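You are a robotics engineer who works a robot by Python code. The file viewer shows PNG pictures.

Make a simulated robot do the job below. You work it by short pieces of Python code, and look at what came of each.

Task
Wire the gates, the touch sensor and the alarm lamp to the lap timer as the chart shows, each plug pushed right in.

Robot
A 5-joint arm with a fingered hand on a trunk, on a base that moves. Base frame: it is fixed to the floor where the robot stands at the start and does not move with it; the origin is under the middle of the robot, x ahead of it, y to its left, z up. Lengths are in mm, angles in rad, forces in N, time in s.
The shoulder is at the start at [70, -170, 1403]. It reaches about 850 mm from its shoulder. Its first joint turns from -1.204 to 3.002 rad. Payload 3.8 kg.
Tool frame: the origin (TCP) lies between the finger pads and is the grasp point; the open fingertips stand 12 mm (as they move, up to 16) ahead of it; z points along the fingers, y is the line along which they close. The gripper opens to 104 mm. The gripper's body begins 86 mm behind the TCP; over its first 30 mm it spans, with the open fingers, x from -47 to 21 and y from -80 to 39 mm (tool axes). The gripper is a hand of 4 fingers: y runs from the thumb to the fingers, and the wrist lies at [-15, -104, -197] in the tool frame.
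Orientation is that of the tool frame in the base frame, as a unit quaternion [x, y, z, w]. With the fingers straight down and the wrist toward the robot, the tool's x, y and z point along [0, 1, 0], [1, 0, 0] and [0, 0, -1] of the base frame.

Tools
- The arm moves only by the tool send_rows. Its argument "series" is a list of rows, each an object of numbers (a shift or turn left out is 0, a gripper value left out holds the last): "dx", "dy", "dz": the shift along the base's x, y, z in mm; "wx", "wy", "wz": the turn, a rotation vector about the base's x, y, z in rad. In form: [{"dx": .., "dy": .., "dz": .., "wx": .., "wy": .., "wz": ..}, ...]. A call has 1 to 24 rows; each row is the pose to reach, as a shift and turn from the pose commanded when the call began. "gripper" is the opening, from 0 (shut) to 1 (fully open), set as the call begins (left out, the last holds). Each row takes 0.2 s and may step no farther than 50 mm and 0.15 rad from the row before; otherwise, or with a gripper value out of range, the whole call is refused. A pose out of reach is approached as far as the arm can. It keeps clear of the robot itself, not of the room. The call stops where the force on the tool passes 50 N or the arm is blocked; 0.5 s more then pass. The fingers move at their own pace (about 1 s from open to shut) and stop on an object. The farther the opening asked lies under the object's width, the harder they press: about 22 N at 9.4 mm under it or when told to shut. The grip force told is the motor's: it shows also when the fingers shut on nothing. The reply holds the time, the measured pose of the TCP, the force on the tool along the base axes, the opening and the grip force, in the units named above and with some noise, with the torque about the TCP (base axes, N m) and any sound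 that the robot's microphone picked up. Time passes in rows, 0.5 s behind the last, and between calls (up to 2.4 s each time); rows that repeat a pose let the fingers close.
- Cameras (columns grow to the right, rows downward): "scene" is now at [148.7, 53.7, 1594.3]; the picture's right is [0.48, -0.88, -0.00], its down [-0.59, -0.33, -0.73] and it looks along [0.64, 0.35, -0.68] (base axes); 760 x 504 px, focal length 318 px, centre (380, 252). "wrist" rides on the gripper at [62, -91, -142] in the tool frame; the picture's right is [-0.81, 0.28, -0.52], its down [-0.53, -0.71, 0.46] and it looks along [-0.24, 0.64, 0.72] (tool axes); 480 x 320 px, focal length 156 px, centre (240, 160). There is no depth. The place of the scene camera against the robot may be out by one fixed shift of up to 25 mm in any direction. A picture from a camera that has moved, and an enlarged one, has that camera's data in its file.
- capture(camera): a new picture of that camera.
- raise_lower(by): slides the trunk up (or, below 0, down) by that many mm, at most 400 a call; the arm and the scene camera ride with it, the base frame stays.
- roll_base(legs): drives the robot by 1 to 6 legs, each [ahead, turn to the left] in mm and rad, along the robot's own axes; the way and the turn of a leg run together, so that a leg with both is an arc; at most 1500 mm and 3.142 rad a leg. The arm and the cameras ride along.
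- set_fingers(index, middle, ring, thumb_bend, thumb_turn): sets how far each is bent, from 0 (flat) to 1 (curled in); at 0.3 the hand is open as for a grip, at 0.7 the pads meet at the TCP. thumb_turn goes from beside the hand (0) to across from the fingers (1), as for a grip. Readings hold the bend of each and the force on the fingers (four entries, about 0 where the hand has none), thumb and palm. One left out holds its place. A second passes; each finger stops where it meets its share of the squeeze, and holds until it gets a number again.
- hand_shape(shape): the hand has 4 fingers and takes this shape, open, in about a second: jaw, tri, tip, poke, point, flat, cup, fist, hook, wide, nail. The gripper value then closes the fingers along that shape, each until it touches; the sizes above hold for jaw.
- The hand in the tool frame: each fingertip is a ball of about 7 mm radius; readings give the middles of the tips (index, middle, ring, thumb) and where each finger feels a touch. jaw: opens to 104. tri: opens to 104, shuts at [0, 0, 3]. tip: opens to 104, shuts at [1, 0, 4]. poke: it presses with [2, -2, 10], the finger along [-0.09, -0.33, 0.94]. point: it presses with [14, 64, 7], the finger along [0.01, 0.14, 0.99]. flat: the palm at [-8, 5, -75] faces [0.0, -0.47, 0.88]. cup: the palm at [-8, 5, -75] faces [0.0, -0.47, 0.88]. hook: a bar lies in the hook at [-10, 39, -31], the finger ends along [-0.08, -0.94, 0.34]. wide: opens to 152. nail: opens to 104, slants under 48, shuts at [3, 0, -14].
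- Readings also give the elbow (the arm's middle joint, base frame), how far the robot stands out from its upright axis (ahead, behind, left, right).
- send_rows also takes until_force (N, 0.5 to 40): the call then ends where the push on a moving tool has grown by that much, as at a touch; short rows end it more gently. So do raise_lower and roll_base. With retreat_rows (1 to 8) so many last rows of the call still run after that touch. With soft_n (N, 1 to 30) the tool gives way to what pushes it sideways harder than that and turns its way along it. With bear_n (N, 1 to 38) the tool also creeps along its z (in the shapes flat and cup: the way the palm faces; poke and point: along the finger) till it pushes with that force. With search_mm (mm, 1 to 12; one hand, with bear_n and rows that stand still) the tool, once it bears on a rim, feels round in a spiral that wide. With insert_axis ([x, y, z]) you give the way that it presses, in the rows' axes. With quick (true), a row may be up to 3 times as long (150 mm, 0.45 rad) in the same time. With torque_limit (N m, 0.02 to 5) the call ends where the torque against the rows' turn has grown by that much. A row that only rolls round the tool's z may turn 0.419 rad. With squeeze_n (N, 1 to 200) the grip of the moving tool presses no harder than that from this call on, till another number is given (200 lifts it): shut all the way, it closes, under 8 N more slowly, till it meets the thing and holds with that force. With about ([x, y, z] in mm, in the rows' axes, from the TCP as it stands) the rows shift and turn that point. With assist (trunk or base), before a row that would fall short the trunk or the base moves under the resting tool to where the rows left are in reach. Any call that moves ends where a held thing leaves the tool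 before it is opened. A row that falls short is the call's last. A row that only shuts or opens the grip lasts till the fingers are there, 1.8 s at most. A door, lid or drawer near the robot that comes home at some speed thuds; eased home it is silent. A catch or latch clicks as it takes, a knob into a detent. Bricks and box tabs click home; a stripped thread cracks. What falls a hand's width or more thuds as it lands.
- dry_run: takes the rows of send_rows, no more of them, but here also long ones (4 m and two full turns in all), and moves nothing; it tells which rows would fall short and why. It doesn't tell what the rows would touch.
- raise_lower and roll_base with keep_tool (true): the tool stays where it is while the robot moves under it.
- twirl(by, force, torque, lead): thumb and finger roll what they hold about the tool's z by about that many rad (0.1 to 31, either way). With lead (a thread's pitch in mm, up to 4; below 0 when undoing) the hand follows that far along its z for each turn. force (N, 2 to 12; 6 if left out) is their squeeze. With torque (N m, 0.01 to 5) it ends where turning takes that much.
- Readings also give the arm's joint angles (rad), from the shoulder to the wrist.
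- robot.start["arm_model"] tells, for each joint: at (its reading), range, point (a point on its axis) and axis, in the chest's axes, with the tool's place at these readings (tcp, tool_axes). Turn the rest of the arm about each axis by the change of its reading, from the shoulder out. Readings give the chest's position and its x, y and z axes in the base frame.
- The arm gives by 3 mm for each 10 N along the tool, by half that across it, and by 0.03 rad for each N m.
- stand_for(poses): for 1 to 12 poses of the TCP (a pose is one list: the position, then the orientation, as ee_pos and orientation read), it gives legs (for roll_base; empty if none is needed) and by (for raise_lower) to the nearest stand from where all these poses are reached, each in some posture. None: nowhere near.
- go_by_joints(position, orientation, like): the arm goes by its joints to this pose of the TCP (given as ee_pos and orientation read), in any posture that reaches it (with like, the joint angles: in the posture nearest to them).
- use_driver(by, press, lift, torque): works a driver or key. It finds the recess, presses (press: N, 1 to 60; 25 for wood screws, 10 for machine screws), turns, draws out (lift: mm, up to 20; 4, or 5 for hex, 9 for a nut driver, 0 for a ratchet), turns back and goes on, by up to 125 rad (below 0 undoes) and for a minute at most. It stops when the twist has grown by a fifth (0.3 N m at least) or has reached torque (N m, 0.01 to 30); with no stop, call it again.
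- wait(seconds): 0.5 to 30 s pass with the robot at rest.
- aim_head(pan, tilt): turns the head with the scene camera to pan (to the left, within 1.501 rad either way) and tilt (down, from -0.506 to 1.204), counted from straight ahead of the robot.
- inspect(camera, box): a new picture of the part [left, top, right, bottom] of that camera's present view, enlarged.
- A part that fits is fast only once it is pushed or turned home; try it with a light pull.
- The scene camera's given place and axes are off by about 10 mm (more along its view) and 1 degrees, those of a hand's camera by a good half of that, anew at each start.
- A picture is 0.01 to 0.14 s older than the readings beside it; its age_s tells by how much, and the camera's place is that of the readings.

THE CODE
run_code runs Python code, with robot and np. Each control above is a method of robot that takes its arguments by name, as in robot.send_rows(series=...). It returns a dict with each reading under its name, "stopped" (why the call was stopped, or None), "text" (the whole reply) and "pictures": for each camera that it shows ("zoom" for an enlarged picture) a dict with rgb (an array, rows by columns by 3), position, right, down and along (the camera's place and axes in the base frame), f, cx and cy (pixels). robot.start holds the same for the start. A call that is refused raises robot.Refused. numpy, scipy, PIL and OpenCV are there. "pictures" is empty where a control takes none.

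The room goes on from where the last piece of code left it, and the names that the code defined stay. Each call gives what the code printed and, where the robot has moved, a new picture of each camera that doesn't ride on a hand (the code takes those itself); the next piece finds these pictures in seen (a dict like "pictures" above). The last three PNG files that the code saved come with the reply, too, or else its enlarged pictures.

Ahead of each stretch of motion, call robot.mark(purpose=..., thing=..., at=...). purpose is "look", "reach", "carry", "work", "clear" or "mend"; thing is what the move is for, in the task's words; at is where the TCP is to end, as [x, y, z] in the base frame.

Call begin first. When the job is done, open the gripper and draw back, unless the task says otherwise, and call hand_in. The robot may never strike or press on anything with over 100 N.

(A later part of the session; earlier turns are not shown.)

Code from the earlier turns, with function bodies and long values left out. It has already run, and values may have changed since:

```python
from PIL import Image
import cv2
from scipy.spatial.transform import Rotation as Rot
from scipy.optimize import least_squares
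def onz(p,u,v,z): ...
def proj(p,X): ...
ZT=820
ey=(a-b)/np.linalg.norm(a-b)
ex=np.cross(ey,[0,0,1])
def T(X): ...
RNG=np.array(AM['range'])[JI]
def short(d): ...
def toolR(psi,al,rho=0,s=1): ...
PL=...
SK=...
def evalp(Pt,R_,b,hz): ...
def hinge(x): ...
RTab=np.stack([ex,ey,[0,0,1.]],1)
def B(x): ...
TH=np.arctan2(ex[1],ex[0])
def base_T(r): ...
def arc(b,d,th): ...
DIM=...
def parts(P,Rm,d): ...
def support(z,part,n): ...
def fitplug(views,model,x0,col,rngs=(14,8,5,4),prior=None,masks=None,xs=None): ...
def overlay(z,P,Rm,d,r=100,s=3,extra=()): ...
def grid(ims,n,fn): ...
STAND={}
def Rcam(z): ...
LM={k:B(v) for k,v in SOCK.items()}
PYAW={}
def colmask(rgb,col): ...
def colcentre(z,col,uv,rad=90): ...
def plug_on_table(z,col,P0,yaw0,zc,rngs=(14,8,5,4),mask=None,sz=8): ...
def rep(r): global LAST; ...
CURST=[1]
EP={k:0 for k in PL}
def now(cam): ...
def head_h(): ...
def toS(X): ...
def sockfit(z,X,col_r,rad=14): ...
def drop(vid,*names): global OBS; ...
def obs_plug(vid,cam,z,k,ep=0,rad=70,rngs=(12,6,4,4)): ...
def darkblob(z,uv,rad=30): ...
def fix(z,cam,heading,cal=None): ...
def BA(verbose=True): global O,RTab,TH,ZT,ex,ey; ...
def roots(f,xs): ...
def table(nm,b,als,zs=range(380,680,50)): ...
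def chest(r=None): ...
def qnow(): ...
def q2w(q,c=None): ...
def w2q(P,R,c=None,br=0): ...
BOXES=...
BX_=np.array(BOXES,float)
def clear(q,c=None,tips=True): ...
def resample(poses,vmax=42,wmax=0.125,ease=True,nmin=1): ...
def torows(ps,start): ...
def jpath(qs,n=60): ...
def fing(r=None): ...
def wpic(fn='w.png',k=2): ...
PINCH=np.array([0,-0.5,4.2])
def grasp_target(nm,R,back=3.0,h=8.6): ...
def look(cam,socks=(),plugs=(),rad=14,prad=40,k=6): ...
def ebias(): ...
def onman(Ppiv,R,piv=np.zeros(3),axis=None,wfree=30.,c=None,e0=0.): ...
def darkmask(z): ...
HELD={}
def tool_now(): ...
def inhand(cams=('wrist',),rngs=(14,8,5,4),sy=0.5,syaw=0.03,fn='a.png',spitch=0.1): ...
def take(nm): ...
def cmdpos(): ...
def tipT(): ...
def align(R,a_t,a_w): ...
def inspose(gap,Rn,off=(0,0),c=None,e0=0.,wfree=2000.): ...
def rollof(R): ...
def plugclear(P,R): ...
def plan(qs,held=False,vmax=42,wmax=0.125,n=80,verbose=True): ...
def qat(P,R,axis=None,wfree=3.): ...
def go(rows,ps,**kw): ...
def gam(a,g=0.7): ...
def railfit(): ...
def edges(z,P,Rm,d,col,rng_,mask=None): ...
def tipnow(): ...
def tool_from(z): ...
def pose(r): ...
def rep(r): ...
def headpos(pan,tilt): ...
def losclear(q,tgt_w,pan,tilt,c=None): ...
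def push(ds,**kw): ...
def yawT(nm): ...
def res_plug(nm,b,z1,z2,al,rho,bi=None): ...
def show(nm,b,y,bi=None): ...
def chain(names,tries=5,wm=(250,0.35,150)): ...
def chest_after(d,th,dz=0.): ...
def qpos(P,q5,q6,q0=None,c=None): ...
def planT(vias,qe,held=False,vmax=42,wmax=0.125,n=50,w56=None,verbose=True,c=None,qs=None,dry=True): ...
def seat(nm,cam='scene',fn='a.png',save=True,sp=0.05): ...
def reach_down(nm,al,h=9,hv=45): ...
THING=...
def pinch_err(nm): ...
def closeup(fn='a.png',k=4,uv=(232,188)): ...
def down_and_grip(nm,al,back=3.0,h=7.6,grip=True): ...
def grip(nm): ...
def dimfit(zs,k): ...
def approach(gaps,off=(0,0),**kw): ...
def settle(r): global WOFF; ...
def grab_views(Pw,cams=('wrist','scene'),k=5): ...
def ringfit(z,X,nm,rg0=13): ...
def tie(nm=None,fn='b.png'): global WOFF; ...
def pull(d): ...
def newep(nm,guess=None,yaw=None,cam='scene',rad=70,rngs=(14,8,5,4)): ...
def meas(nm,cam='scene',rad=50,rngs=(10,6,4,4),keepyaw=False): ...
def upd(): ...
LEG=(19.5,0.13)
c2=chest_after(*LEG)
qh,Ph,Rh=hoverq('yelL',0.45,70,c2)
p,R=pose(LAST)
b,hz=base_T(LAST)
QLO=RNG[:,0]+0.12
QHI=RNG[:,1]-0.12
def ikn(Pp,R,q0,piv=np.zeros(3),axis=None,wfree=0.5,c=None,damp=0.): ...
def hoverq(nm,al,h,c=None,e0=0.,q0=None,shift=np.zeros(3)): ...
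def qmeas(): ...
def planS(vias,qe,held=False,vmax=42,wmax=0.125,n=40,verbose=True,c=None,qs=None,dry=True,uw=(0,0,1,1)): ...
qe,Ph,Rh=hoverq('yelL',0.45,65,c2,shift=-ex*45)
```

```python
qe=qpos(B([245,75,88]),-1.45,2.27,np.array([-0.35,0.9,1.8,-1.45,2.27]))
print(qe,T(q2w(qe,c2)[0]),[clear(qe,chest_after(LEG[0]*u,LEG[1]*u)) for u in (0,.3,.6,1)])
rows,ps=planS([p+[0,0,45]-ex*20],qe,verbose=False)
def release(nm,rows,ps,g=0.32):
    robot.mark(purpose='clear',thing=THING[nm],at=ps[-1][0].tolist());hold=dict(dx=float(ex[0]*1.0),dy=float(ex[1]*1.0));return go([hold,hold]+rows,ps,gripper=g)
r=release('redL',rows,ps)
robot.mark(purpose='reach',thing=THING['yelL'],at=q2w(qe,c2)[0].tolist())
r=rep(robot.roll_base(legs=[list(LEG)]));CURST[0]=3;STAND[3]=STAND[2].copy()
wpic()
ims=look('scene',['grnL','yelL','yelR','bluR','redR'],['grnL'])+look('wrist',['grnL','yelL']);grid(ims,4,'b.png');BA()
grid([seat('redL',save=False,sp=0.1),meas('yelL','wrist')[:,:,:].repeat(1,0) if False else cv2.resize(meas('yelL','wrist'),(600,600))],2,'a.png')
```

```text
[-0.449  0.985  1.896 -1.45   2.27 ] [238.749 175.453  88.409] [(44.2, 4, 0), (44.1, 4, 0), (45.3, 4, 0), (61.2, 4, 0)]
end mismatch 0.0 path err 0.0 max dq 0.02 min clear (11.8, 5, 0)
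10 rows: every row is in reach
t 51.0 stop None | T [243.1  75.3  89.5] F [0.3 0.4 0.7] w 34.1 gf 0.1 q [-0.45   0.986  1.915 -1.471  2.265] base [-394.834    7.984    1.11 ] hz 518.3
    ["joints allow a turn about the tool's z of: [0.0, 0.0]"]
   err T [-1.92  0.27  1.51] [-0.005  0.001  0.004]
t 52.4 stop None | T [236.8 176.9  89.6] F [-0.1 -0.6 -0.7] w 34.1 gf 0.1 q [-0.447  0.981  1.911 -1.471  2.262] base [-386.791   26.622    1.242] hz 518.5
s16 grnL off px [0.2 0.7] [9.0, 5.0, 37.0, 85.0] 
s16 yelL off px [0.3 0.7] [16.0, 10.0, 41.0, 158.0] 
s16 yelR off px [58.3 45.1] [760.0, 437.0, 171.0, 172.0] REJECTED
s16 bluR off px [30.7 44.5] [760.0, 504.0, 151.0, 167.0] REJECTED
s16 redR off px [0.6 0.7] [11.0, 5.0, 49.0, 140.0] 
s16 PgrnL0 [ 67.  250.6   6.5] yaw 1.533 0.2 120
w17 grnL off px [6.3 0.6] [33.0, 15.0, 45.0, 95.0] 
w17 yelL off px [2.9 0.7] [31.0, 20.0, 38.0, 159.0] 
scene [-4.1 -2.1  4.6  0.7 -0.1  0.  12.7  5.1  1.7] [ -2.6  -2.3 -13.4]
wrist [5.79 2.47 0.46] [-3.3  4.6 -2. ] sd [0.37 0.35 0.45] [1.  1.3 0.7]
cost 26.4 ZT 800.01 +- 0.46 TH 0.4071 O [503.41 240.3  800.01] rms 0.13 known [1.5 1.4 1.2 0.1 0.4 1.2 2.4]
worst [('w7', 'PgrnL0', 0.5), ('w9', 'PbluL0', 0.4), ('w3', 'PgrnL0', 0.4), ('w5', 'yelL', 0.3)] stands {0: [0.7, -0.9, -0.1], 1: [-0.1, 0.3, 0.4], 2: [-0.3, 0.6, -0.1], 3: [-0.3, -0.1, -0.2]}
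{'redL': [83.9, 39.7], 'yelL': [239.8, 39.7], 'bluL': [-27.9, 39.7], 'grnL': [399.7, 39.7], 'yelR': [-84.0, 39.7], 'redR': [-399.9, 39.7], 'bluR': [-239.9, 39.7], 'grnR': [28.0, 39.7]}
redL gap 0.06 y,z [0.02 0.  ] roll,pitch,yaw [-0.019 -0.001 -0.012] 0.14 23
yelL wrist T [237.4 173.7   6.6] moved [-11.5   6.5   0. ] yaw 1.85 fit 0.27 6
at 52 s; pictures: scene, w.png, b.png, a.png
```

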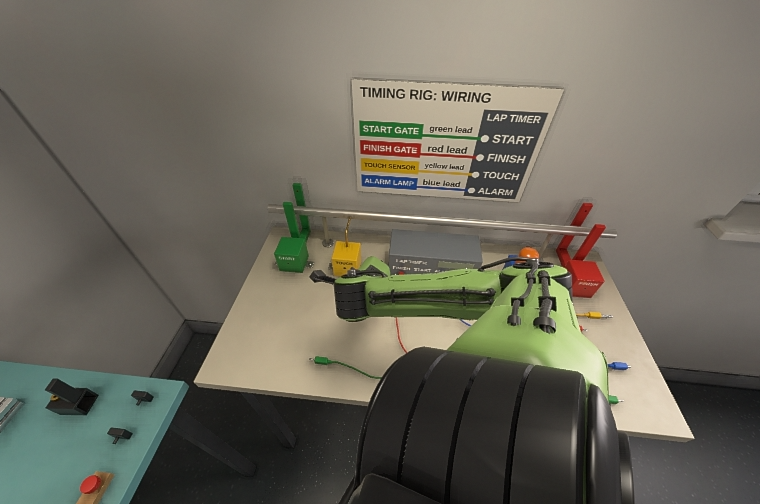

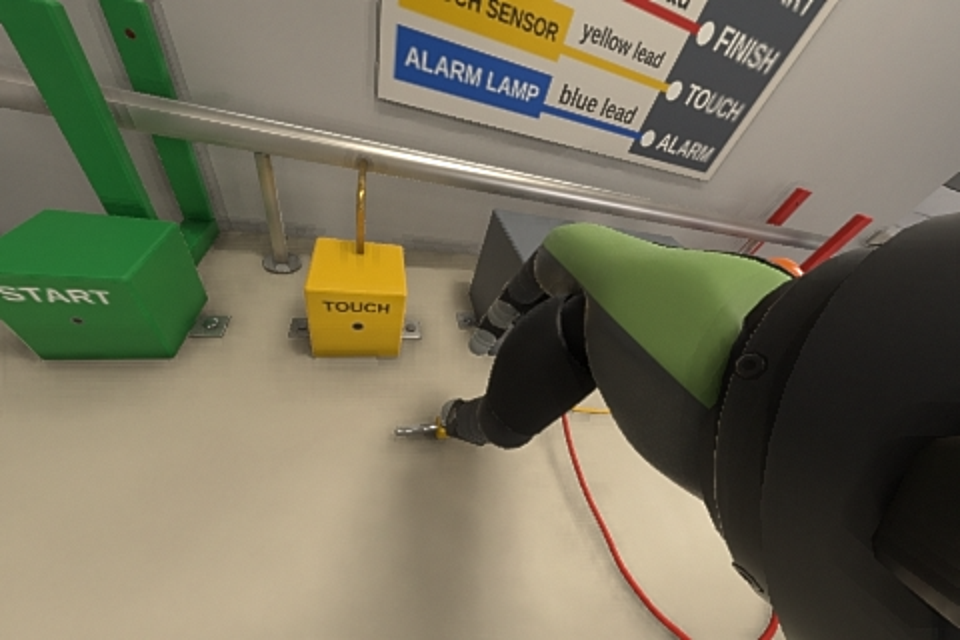

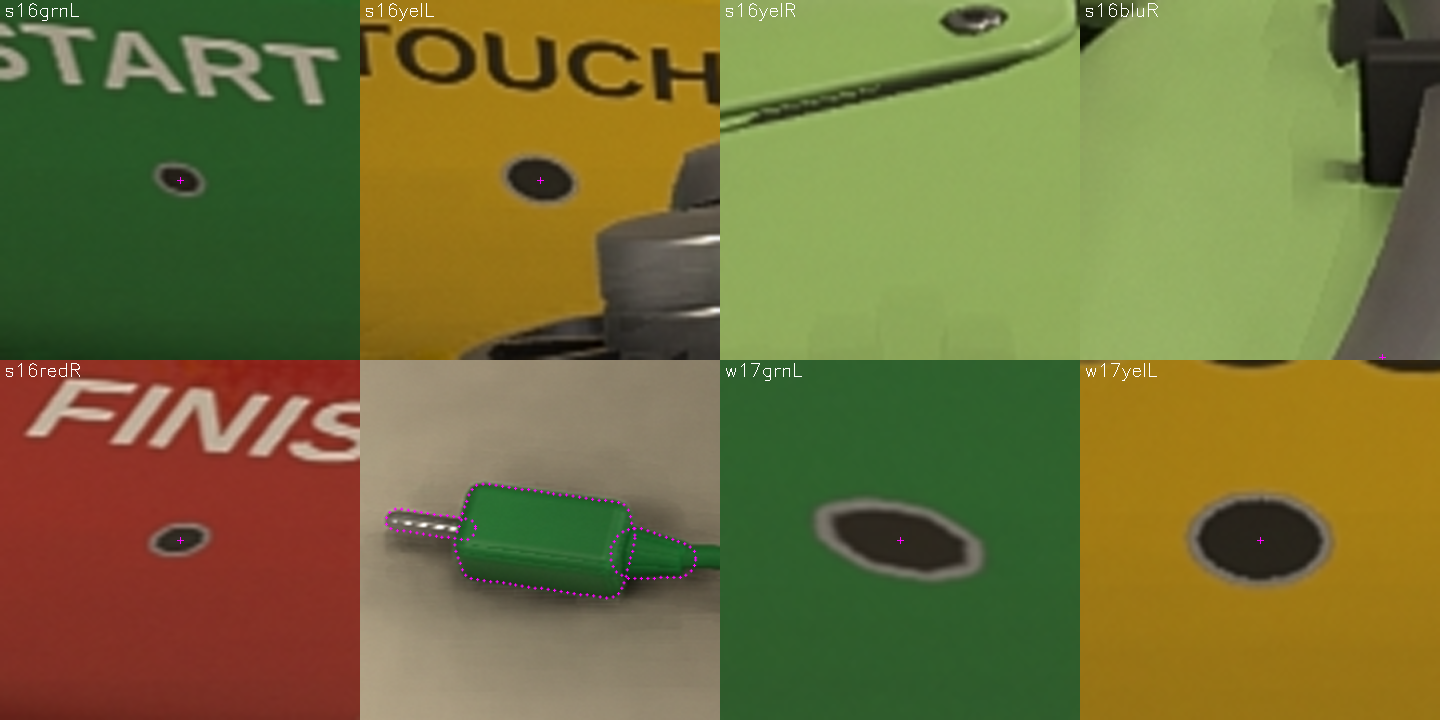

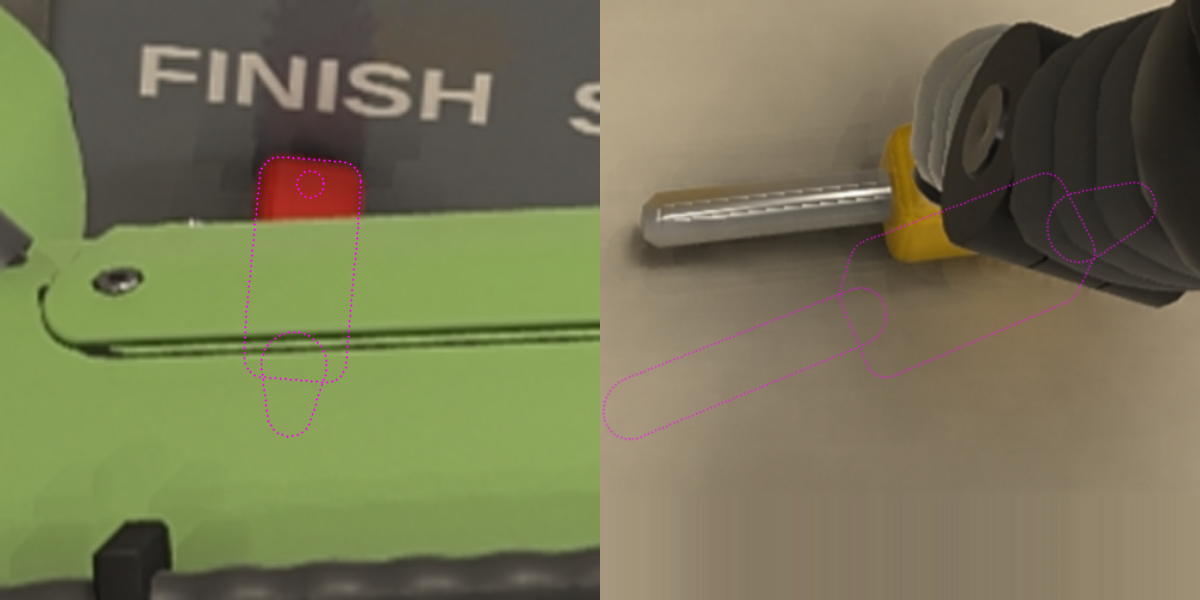

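```python
EP['yelL']=0;PYAW['PyelL0']=TH+1.587;upd()
def meas(nm,cam='scene',rad=50,rngs=(10,6,4,4),keepyaw=False,seed=True):
    k=f'P{nm}{EP[nm]}';z=grab_views(LM[k],(cam,),6 if cam=='scene' else 5)[0];col=nm[:3]
    P0=onz(z,*colcentre(z,col,proj(z,LM[k]),rad),ZT+6.6) if seed else toS(LM[k])
    P,yaw,m,n,mod=plug_on_table(z,col,P0,PYAW[k],ZT+6.6,rngs,darkmask(z),sz=3);P=P-(toS(P)-P);good=n>=55 and m<0.6
    print(nm,cam,'T',T(P).round(1),'moved',(RTab.T@(P-LM[k])).round(1),'yaw',round(yaw-TH,3),'fit',round(m,2),n,'' if good else 'NOT USED')
    if good:
        LM[k]=P
        if not keepyaw: PYAW[k]=yaw
        t=T(P);PL[nm]=(t[0],t[1],PL[nm][2])
    rr=int(max(60,44*z['f']/np.linalg.norm(P-z['position'])));return cv2.resize(overlay(z,*mod,r=rr,s=3),(600,600),interpolation=cv2.INTER_AREA)
def reach_down(nm,al,h=9,hv=45,run=True):
    qh,Ph,Rh=hoverq(nm,al,h);rows,ps=planS([Ph+[0,0,hv]],qh,vmax=35,verbose=not run,uw=(0,0.4,1,1,1))
    if run: robot.mark(purpose='reach',thing=THING[nm],at=(Ph-[0,0,h]).tolist());r=go(rows,ps);fing()
reach_down('yelL',0.45,run=False)
```

```text
hover turn [-0.014  0.004 -0.   ] [-0.7   1.11  1.6  -0.55  2.28]
   [237. 177.  90.] (63.9, 4, 0)  [-0.44  0.98  1.91 -1.47  2.26] z [ 0.3   0.24 -0.92] y [ 0.88 -0.45  0.17]
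   [240. 173.  83.] (58.9, 4, 0)  [-0.56  1.07  1.9  -1.3   2.34] z [ 0.27  0.29 -0.92] y [ 0.92 -0.36  0.16]
   [242. 170.  76.] (54.8, 4, 0)  [-0.69  1.18  1.87 -1.1   2.45] z [ 0.21  0.35 -0.91] y [ 0.96 -0.25  0.12]
   [244. 168.  69.] (44.1, 3, 0)  [-0.8   1.28  1.83 -0.91  2.55] z [ 0.12  0.39 -0.91] y [ 0.99 -0.15  0.07]
   [246. 166.  60.] (35.9, 3, 0)  [-0.84  1.31  1.77 -0.77  2.56] z [ 0.06  0.4  -0.92] y [ 1.   -0.08  0.02]
   [247. 164.  51.] (31.2, 3, 0)  [-0.83  1.29  1.72 -0.68  2.51] z [ 0.01  0.4  -0.92] y [ 1.   -0.03  0.  ]
   [248. 163.  41.] (28.4, 9, 11)  [-0.79  1.23  1.67 -0.61  2.43] z [-0.01  0.41 -0.91] y [ 1.   -0.   -0.01]
   [249. 162.  30.] (17.8, 9, 11)  [-0.74  1.17  1.63 -0.57  2.34] z [-0.01  0.42 -0.91] y [ 1.    0.01 -0.01]
   [249. 162.  21.] (8.8, 9, 11)  [-0.7   1.11  1.6  -0.55  2.28] z [-0.01  0.42 -0.91] y [ 1.    0.02 -0.  ]
end mismatch 0.0 path err 0.01 max dq 0.04 min clear (8.8, 9, 11)
7 rows: every row is in reach
at 52 s; pictures: scene
```

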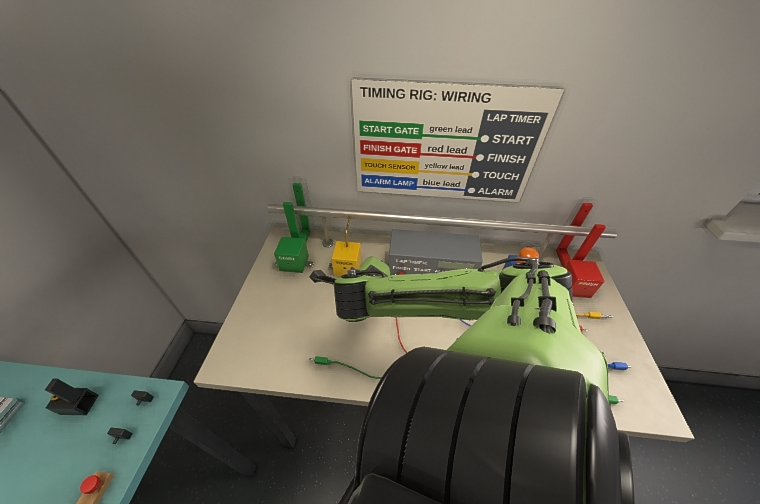

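```python
def addplug(nm):
    global BX_
    y=SK[nm][1];BOXES.append((279,321,y-8,y+8,31,48));BX_=np.array(BOXES,float)
addplug('bluL');addplug('redL')
def clear2(q,c=None):
    global BX_
    keep=BX_;BX_=np.delete(BX_,11,0);v=clear(q,c);BX_=keep;return v
for al in (0.36,0.4,0.45):
    q,P,R=hoverq('yelL',al,0);print(al,clear2(q))
def reach_down(nm,al,h=9,hv=45,run=True,uw=(0,0.15,0.85,1)):
    qh,Ph,Rh=hoverq(nm,al,h);rows,ps=planS([Ph+[0,0,hv]],qh,vmax=35,verbose=not run,uw=uw)
    if run: robot.mark(purpose='reach',thing=THING[nm],at=(Ph-[0,0,h]).tolist());r=go(rows,ps);fing()
reach_down('yelL',0.42,run=False)
```

```text
hover turn [ 0.05  -0.018  0.001] [-0.65  1.06  1.58 -0.58  2.18]
0.36 (4.7, 2, 13)
hover turn [ 0.025 -0.009  0.   ] [-0.66  1.06  1.58 -0.56  2.2 ]
0.4 (3.3, 2, 13)
hover turn [-0.008  0.003 -0.   ] [-0.66  1.06  1.57 -0.53  2.22]
0.45 (1.7, 2, 13)
hover turn [ 0.008 -0.002  0.   ] [-0.69  1.11  1.6  -0.57  2.26]
   [237. 177.  90.] (63.9, 4, 0)  [-0.44  0.98  1.91 -1.47  2.26] z [ 0.3   0.24 -0.92] y [ 0.88 -0.45  0.17]
   [240. 173.  83.] (58.9, 4, 0)  [-0.49  1.01  1.89 -1.39  2.29] z [ 0.29  0.26 -0.92] y [ 0.89 -0.42  0.16]
   [242. 170.  76.] (54.9, 4, 0)  [-0.55  1.05  1.87 -1.29  2.32] z [ 0.27  0.29 -0.92] y [ 0.92 -0.36  0.15]
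   [244. 168.  69.] (51.6, 4, 0)  [-0.62  1.1   1.85 -1.15  2.37] z [ 0.23  0.32 -0.92] y [ 0.95 -0.29  0.13]
   [246. 166.  60.] (44.9, 3, 0)  [-0.68  1.15  1.81 -1.01  2.4 ] z [ 0.17  0.36 -0.92] y [ 0.97 -0.22  0.1 ]
   [247. 164.  51.] (37.3, 9, 11)  [-0.72  1.18  1.76 -0.86  2.41] z [ 0.11  0.38 -0.92] y [ 0.99 -0.14  0.06]
   [248. 163.  41.] (27.8, 9, 11)  [-0.74  1.18  1.71 -0.74  2.38] z [ 0.06  0.39 -0.92] y [ 1.   -0.07  0.03]
   [249. 162.  30.] (17.5, 9, 11)  [-0.72  1.15  1.65 -0.63  2.32] z [ 0.01  0.41 -0.91] y [ 1.   -0.02  0.01]
   [249. 162.  21.] (8.7, 9, 11)  [-0.69  1.11  1.6  -0.57  2.26] z [-0.    0.41 -0.91] y [1.   0.02 0.  ]
end mismatch 0.0 path err 0.0 max dq 0.03 min clear (8.7, 9, 11)
6 rows: every row is in reach
at 52 s; pictures: scene
```

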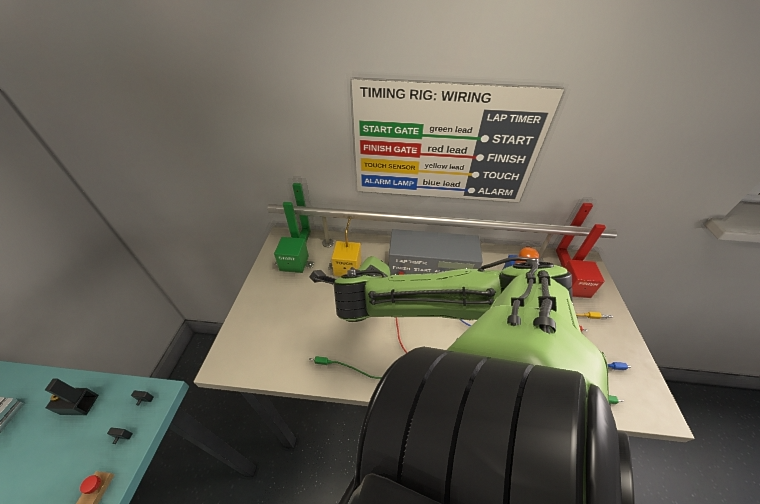

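```python
reach_down('yelL',0.42)
im=meas('yelL','wrist',seed=False,keepyaw=True);Image.fromarray(im).save('a.png');pinch_err('yelL')
```

```text
hover turn [ 0.008 -0.002  0.   ] [-0.69  1.11  1.6  -0.57  2.26]
end mismatch 0.0 path err 0.0 max dq 0.03 min clear (8.7, 9, 11)
6 rows: every row is in reach
t 54.0 stop None | T [247.  161.2  20.9] F [-0.1  0.1 -1.2] w 34.1 gf 0.1 q [-0.702  1.112  1.614 -0.574  2.271] base [-386.784   25.085    1.242] hz 518.7
    ["joints allow a turn about the tool's z of: [0.0, 0.0]"]
   err T [-1.86 -1.04 -0.55] [-0.002  0.004 -0.001]
   tips [[0.1, 23.8, 4.1], [-9.3, -4.5, -47.7], [-24.9, -7.1, -55.7], [0.7, -25.0, 3.3]] bend [0.57, 0.93, 0.95, 0.57, 1.0] ff [0.0, 0.1, 0.1, 0.0, 0.0, 0.0]
yelL wrist T [247.9 168.    6.6] moved [-0.7  1.   0. ] yaw 1.598 fit 0.14 227 
   pinch in plug frame [-5.05  1.23 10.45] pinch line [-0.001 -1.    -0.002]
at 54 s; pictures: scene, a.png
```

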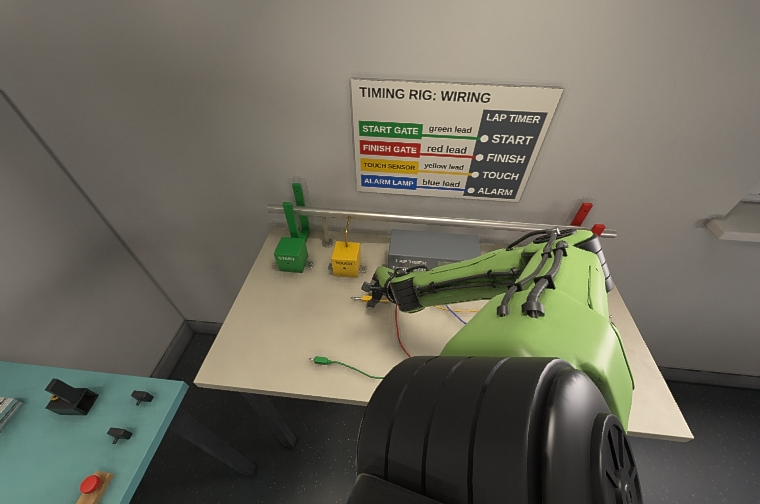

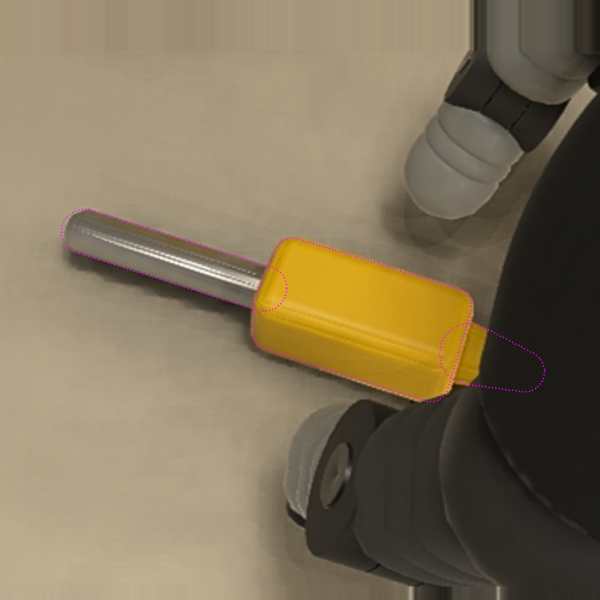

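```python
def down(nm,al,back=3.0,h=7.4):
    p,R=pose(LAST);Rg=RTab@toolR(yawT(nm),al,0,PL[nm][2]);Pt=grasp_target(nm,Rg,back,h)+Rg@PINCH;d=(p+R@PINCH)[2]-Pt[2];q=qmeas();st=q2w(q);ps=[]
    for u in ([d*0.55] if d>6 else [])+[2.5,1.2,0]: q=ikn(Pt+[0,0,u],Rg,q,PINCH,Rg[:,1]);ps.append(q2w(q))
    r=go(torows(ps,st),ps,until_force=2.5);fing();pinch_err(nm)
def grip(nm,cams=('wrist',)):
    r=rep(robot.send_rows(series=[{'dz':0.0}],gripper=0.0));fing();pinch_err(nm);take(nm)
    inhand(cams,sy=0.3,syaw=0.03,spitch=0.02);HELD['P0'],HELD['R0']=HELD['P'].copy(),HELD['R'].copy()
down('yelL',0.42,back=2.5)
grip('yelL',('wrist','scene'))
```

```text
t 55.6 stop stopped in row 4: the force on the tool changed by as much as was asked; the commanded pose now lies on the row's line, as far along as the tool got | T [248.9 163.8  12.8] F [-0.6  0.7  2. ] w 34.1 gf 0.0 q [-0.654  1.059  1.574 -0.552  2.211] base [-387.06    25.203    1.242] hz 518.7
    ['touch: [-, -, -, [-4.3, -26.8, 11.5]]', "joints allow a turn about the tool's z of: [0.0, 0.0]", "stopped in row 4: the force on the tool changed by as much as was asked; the commanded pose now lies on the row's line, as far along as the tool got"]
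   err T [0.77 0.06 1.58] [ 0.003  0.002 -0.002]
   tips [[0.1, 23.8, 4.1], [-9.3, -4.5, -47.7], [-24.9, -7.1, -55.7], [0.7, -25.0, 3.3]] bend [0.57, 0.93, 0.95, 0.56, 1.0] ff [0.1, 0.0, 0.1, 0.0, 0.7, 0.0]
   pinch in plug frame [-2.44 -0.77  2.38] pinch line [-0.002 -1.     0.004]
t 57.5 stop None | T [249.1 163.7  12.6] F [0.5 0.7 0.7] w 9.8 gf 9.5 q [-0.653  1.059  1.574 -0.552  2.211] base [-386.929   25.256    1.242] hz 518.7
    ['mean force: [-0.31, -0.18, 1.16]', 'touch: [[1.0, 5.0, 4.4], -, -, [0.5, -10.0, 4.4]]', "joints allow a turn about the tool's z of: [0.0, 0.0]"]
   tips [[0.5, 9.9, 3.8], [-8.9, -3.9, -52.9], [-24.3, -7.7, -60.7], [0.1, -13.4, 1.8]] bend [0.67, 0.97, 0.99, 0.64, 1.0] ff [9.6, 0.0, 0.0, 0.0, 10.7, 0.0]
   pinch in plug frame [-2.48 -0.91  2.23] pinch line [-0.002 -1.     0.004]
inhand dx [-2.5   6.63  9.66] [-0.017  0.114 -0.012] fit 0.25 280 | pinch in plug [-14.1  -6.2  -6. ] tip T [240.91 210.21  10.98] axis T [-0.003  0.994 -0.113]
at 57 s; pictures: scene, a.png
```

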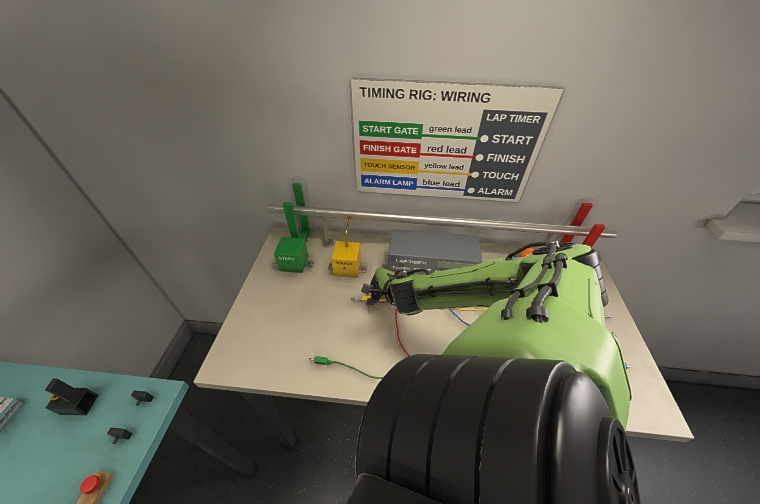

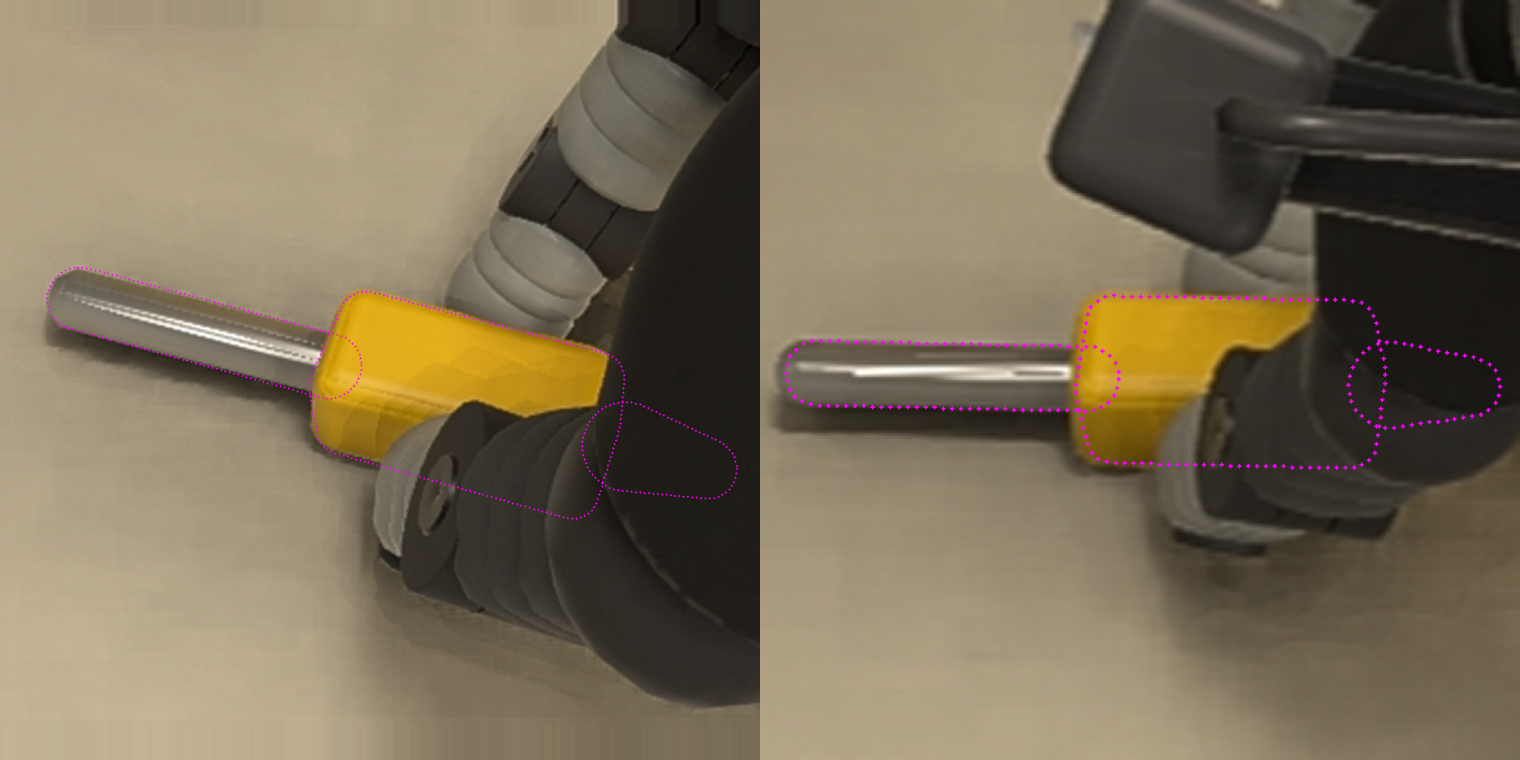

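```python
def fitplug(views,model,x0,col,rngs=(14,8,5,4),prior=None,masks=None,xs=None):
    x=np.array(x0,float)
    for rg in rngs:
        E=[edges(z,*model(x,i),col,rg,None if masks is None else masks[i]) for i,z in enumerate(views)];fs=max(rg/6,0.7)
        def ed(x):
            o=[np.zeros(0)]
            for i,z in enumerate(views):
                ps=parts(*model(x,i))
                for k,m,n in E[i]: o.append(((m*n).sum(1)-support(z,ps[k],n))*(1 if k==0 else 0.7))
            return np.concatenate(o)
        def f(x):
            e=ed(x);return np.r_[np.sign(e)*fs*np.sqrt(np.log1p((e/fs)**2)),prior(x) if prior is not None else []]
        x=least_squares(f,x,x_scale='jac').x
    e=ed(x);return x,float(np.median(abs(e))),len(e)
take('yelL');inhand(('wrist','scene'),sy=0.3,syaw=0.03,spitch=0.03);HELD['P0'],HELD['R0']=HELD['P'].copy(),HELD['R'].copy()
```

```text
inhand dx [-0.74  0.79  0.05] [0.069 0.023 0.057] fit 0.17 248 | pinch in plug [-16.7  -0.2   3.6] tip T [243.45 212.24   5.68] axis T [-0.073  0.997 -0.021]
at 57 s; pictures: a.png
```

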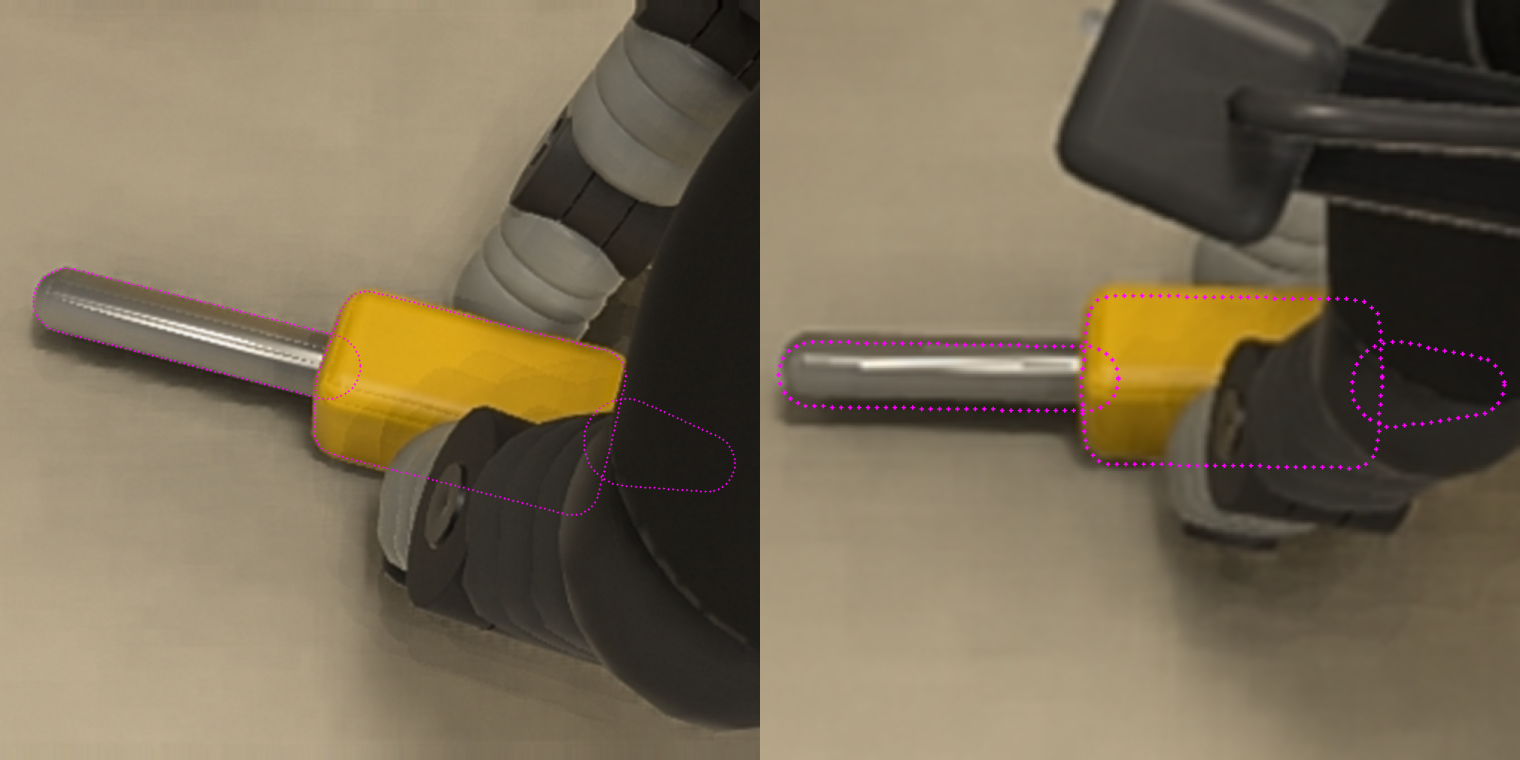

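```python
def insq(gap,q0,off=(0,0),c=None):
    """joints with the pin tip gap mm before the socket, pin along ex, roll free"""
    X=toS(LM[HELD['sock']])-ex*gap+ey*off[0]+np.array([0,0,off[1]]);a=HELD['R'][:,0]
    def f(q):
        P,R=q2w(q,c);return np.r_[P+R@tipT()-X,100*(R@a-ex)]
    return least_squares(f,q0).x
def insplan(al,c=None,gaps=(20,0,None),rho=0.):
    s=PL[HELD['sock']][2];Rn=RTab@toolR(0,al,rho,s);q=w2q(toS(LM[HELD['sock']])-ex*45,Rn,c)[0];out=[]
    for g in gaps:
        g=-DIM[HELD['col']]['Lp'] if g is None else g;q=insq(g,q,c=c);P,R=q2w(q,c);out.append(q);print(g,T(P).round(1),'roll',round(rollof(R),3),q.round(2),clear2(q,c))
    return out[0]
qs_=insplan(0.42,gaps=(16,0,None),rho=0.15);p,R=pose(LAST)
rows,ps=planS([p+[0,0,45]-ex*10,B([215,235,48])],qs_,True,vmax=35,wmax=0.115,uw=(0,0.05,0.95,1))
```

```text
16 [255.9 236.7  45.2] roll -0.173 [ 0.28  0.59  1.24 -1.85  2.8 ] (52.9, 9, 2)
0 [271.9 236.7  45.2] roll -0.175 [ 0.31  0.6   1.17 -1.81  2.77] (36.9, 9, 2)
-30.6 [302.5 236.7  45.2] roll -0.187 [ 0.39  0.63  1.03 -1.71  2.73] (6.3, 9, 2)
   [249. 164.  13.] (-0.1, 9, 11) -0.2 [-0.65  1.05  1.57 -0.55  2.2 ] z [-0.    0.42 -0.91] y [1.   0.01 0.  ]
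   [245. 167.  27.] (14.7, 9, 11) 14.8 [-0.68  1.09  1.66 -0.68  2.33] z [ 0.03  0.43 -0.9 ] y [ 1.   -0.08 -0.  ]
   [240. 175.  38.] (24.8, 9, 11) 24.8 [-0.61  1.03  1.74 -0.91  2.4 ] z [ 0.13  0.45 -0.89] y [ 0.96 -0.27  0.  ]
   [236. 187.  44.] (31.3, 9, 11) 30.9 [-0.44  0.9   1.77 -1.22  2.41] z [ 0.24  0.42 -0.88] y [ 0.86 -0.52 -0.01]
   [233. 201.  47.] (35.2, 5, 11) 34.3 [-0.24  0.77  1.73 -1.5   2.46] z [ 0.33  0.36 -0.88] y [ 0.67 -0.74 -0.05]
   [233. 215.  48.] (35.3, 5, 11) 35.5 [-0.06  0.68  1.63 -1.7   2.56] z [ 0.38  0.29 -0.88] y [ 0.43 -0.9  -0.11]
   [237. 226.  47.] (34.1, 5, 11) 35.3 [ 0.1   0.62  1.49 -1.81  2.68] z [ 0.42  0.22 -0.88] y [ 0.18 -0.97 -0.15]
   [245. 234.  46.] (32.6, 5, 11) 27.1 [ 0.22  0.59  1.34 -1.86  2.77] z [ 0.44  0.15 -0.89] y [ 0.01 -0.99 -0.17]
   [256. 237.  45.] (31.5, 5, 11) 16.2 [ 0.28  0.59  1.24 -1.85  2.8 ] z [ 0.44  0.13 -0.89] y [-0.06 -0.98 -0.17]
end mismatch 0.0 path err 0.01 max dq 0.06 min clear (9.4, 9, 11)
17 rows: every row is in reach
at 57 s; pictures: scene
```

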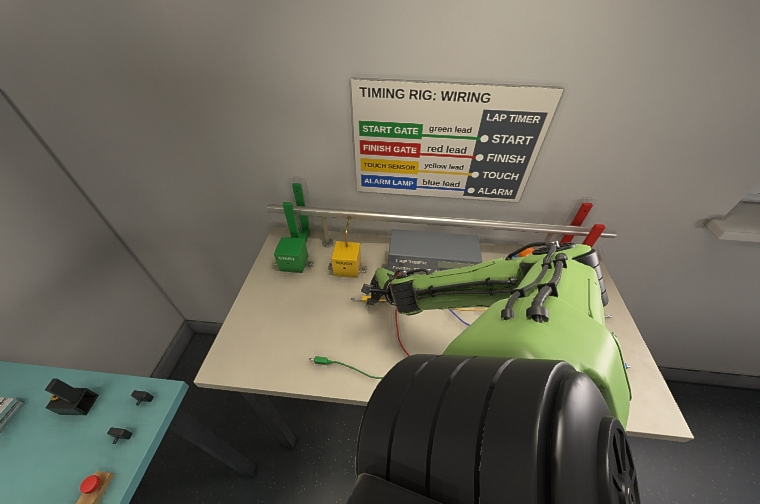

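```python
robot.mark(purpose='carry',thing='yellow lead, left plug to the touch sensor',at=ps[-1][0].tolist())
r=go(rows,ps);fing();tie()
inhand(('wrist','scene'),rngs=(20,12,6,4,4),sy=0.3,syaw=0.04,spitch=0.06);tipnow()
```

```text
t 61.4 stop None | T [254.9 236.1  44.5] F [-0.6  0.1 -0.5] w 9.2 gf 9.9 q [ 0.274  0.59   1.253 -1.857  2.794] base [-386.758   25.4      1.242] hz 518.7
    ['touch: [[1.2, 5.0, 4.5], -, -, [1.7, -9.2, 3.3]]', "joints allow a turn about the tool's z of: [0.0, 0.0]"]
   err T [-0.94 -0.66 -0.75] [-0.005  0.004  0.006]
   tips [[1.1, 8.6, 4.2], [-9.6, -2.2, -59.4], [-24.7, -3.8, -66.4], [1.4, -14.3, 3.3]] bend [0.67, 1.0, 1.0, 0.65, 1.0] ff [8.7, 0.1, 0.0, 0.0, 8.6, 0.1]
   tie yelL score 29.6 shift T [ 0.65 -0.73  0.53] 
inhand dx [0.46 0.82 1.52] [ 0.024  0.001 -0.024] fit 0.26 202 | pinch in plug [-15.8   0.1   1.5] tip T [304.91 238.05  40.65] axis T [ 1.    -0.017 -0.011]
   tip rel socket [-15.87  -1.76   0.91] axis [-0.017 -0.011]
at 61 s; pictures: scene, b.png, a.png
```

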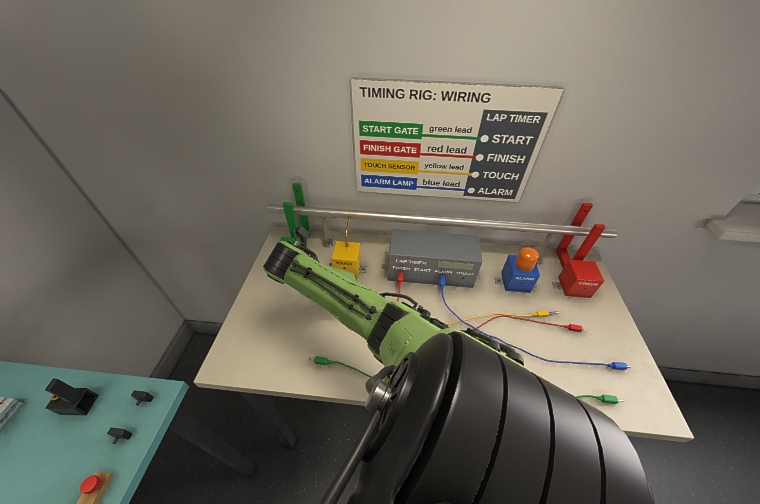

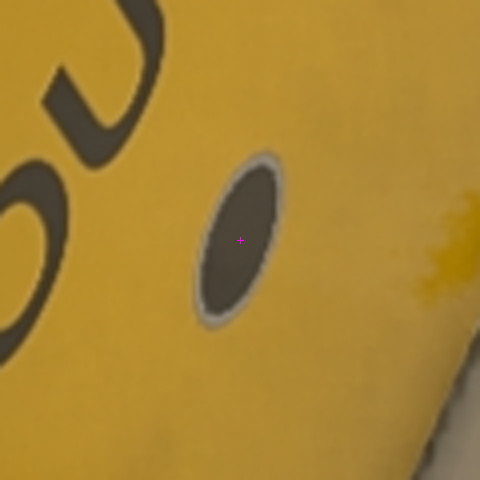

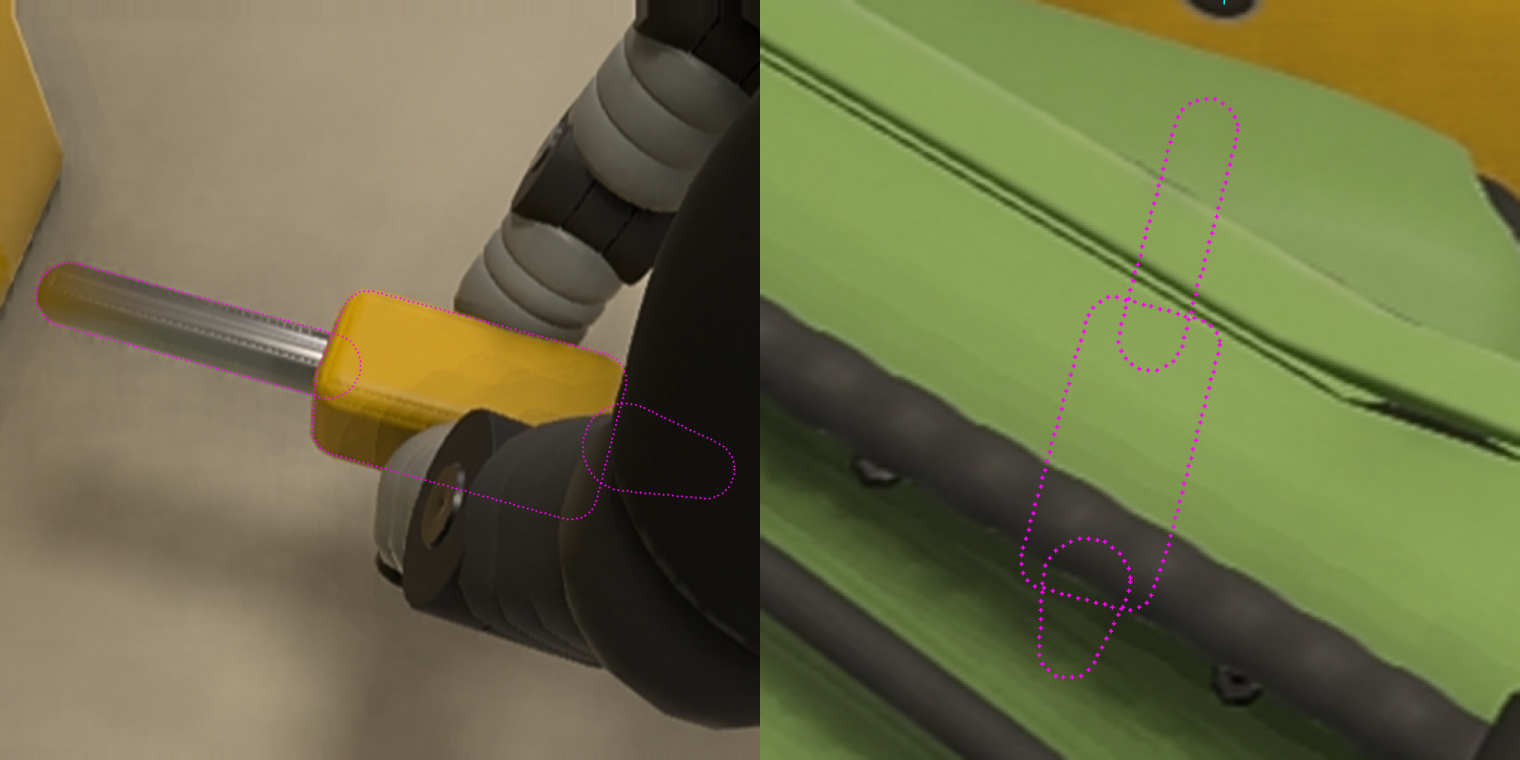

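```python
MID=[np.array([0.3,-1.75,2.8]),np.array([1.25,-2.85,3.75])]
def inhand(cams=('wrist',),rngs=(14,8,5,4),sy=0.3,syaw=0.03,fn='a.png',spitch=0.05,sz=1.5,sx=3):
    p,R=pose(LAST);col=HELD['col'];d=DIM[col];P0,R0_=HELD['P'].copy(),HELD['R'].copy();mid=np.mean(MID,0)
    vs=grab_views(p+R@(P0-R0_[:,0]*(8 if col!='yel' else 3)),cams)
    def loc(x): Rl=R0_@Rot.from_rotvec(x[3:6]).as_matrix();return P0-R0_[:,0]*16+R0_@x[:3]+Rl[:,0]*16,Rl
    def model(x,i): Pl,Rl=loc(x);return p+R@Pl+(x[6:9] if cams[i]=='scene' and len(cams)>1 else 0),R@Rl,d
    def prior(x):
        Pl,Rl=loc(x);return np.r_[(mid-Pl)@Rl[:,1]/sy,x[0]/sx,x[2]/sz,x[3]/0.1,x[4]/spitch,x[5]/syaw,x[6:9]/0.6]*1.5
    x,m,n=fitplug(vs,model,np.zeros(9),col,rngs,prior=prior,masks=[darkmask(z) for z in vs])
    mods=[model(x,i) for i in range(len(vs))];HELD['P'],HELD['R']=loc(x);Pw,Rw,_=mods[0];tip=Pw+Rw[:,0]*d['Lp']
    print('inhand dx',x[:3].round(2),x[3:6].round(3),(RTab.T@x[6:]).round(1),'fit',round(m,2),n,'| pinch in plug',((mid-HELD['P'])@HELD['R']).round(1),'tip T',T(tip).round(2),'axis T',(RTab.T@Rw[:,0]).round(3))
    ims=[cv2.resize(overlay(z,*md,r=int(42*z['f']/((Pw-z['position'])@z['along'])),s=3,extra=[toS(LM[HELD['sock']])]),(760,760),interpolation=cv2.INTER_AREA) for z,md in zip(vs,mods)];grid(ims,len(ims),fn);return vs
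def addmid(): MID.append(np.array(LAST['fingertips'])[[0,3]].mean(0))
def approach(gaps,off=(0,0),**kw):
    q=qmeas();st=q2w(q);ps=[]
    for g in gaps: q=insq(g,q,off);ps.append(q2w(q))
    if Rot.from_matrix(ps[0][1]@st[1].T).magnitude()>0.12: ps=resample([st,ps[0]],40,0.1,False)+ps[1:]
    r=go(torows(ps,st),ps,**kw);fing();return tipnow()
def push(ds,**kw):
    q=qmeas();st=q2w(q);X0=st[0]+st[1]@tipT();a=HELD['R'][:,0];aw=st[1]@a;ps=[]
    for d in ds:
        q=least_squares(lambda q:(lambda P,R:np.r_[P+R@tipT()-X0-ex*d,100*(R@a-aw)])(*q2w(q)),q).x;ps.append(q2w(q))
    r=rep(robot.send_rows(series=torows(ps,st),**kw));fing();return tipnow()
inhand(rngs=(5,4,4));tipnow()
robot.mark(purpose='work',thing='yellow lead, left plug into the touch sensor',at=q2w(insq(-30.6,qnow()))[0].tolist())
approach([10,5,3]);addmid();tie();inhand(rngs=(6,4,4),syaw=0.015,spitch=0.015);tipnow()
```

```text
inhand dx [ 0.16 -0.29 -0.51] [ 0.045 -0.    -0.003] [0. 0. 0.] fit 0.14 192 | pinch in plug [-16.6  -0.1   2.3] tip T [305.06 237.76  40.05] axis T [ 1.    -0.02  -0.012]
   tip rel socket [-15.72  -2.05   0.31] axis [-0.02  -0.012]
t 62.2 stop None | T [268.9 237.1  43. ] F [-0.   0.4 -0.3] w 9.2 gf 9.9 q [ 0.291  0.602  1.206 -1.803  2.77 ] base [-386.929   25.256    1.242] hz 518.7
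    ['touch: [[0.8, 5.2, 3.7], -, -, [1.1, -8.8, 3.2]]', "joints allow a turn about the tool's z of: [0.0, 0.0]"]
   err T [ 0.55  0.78 -1.06] [ 0.     0.002 -0.002]
   tips [[1.1, 8.6, 4.2], [-9.6, -2.2, -59.4], [-24.7, -3.8, -66.4], [1.4, -14.3, 3.3]] bend [0.67, 1.0, 1.0, 0.65, 1.0] ff [8.7, 0.0, 0.0, 0.0, 8.6, 0.0]
   tip rel socket [-2.45  0.7  -1.17] axis [-0.002 -0.002]
   tie yelL score 17.5 shift T [ 0.9  -0.54  0.51] 
inhand dx [-0.01  0.14  0.13] [ 0.011 -0.001 -0.002] [0. 0. 0.] fit 0.28 192 | pinch in plug [-16.4  -0.    2.1] tip T [319.22 239.96  39.27] axis T [ 1.    -0.004 -0.002]
   tip rel socket [-1.56  0.15 -0.47] axis [-0.004 -0.002]
at 62 s; pictures: scene, b.png, a.png
```

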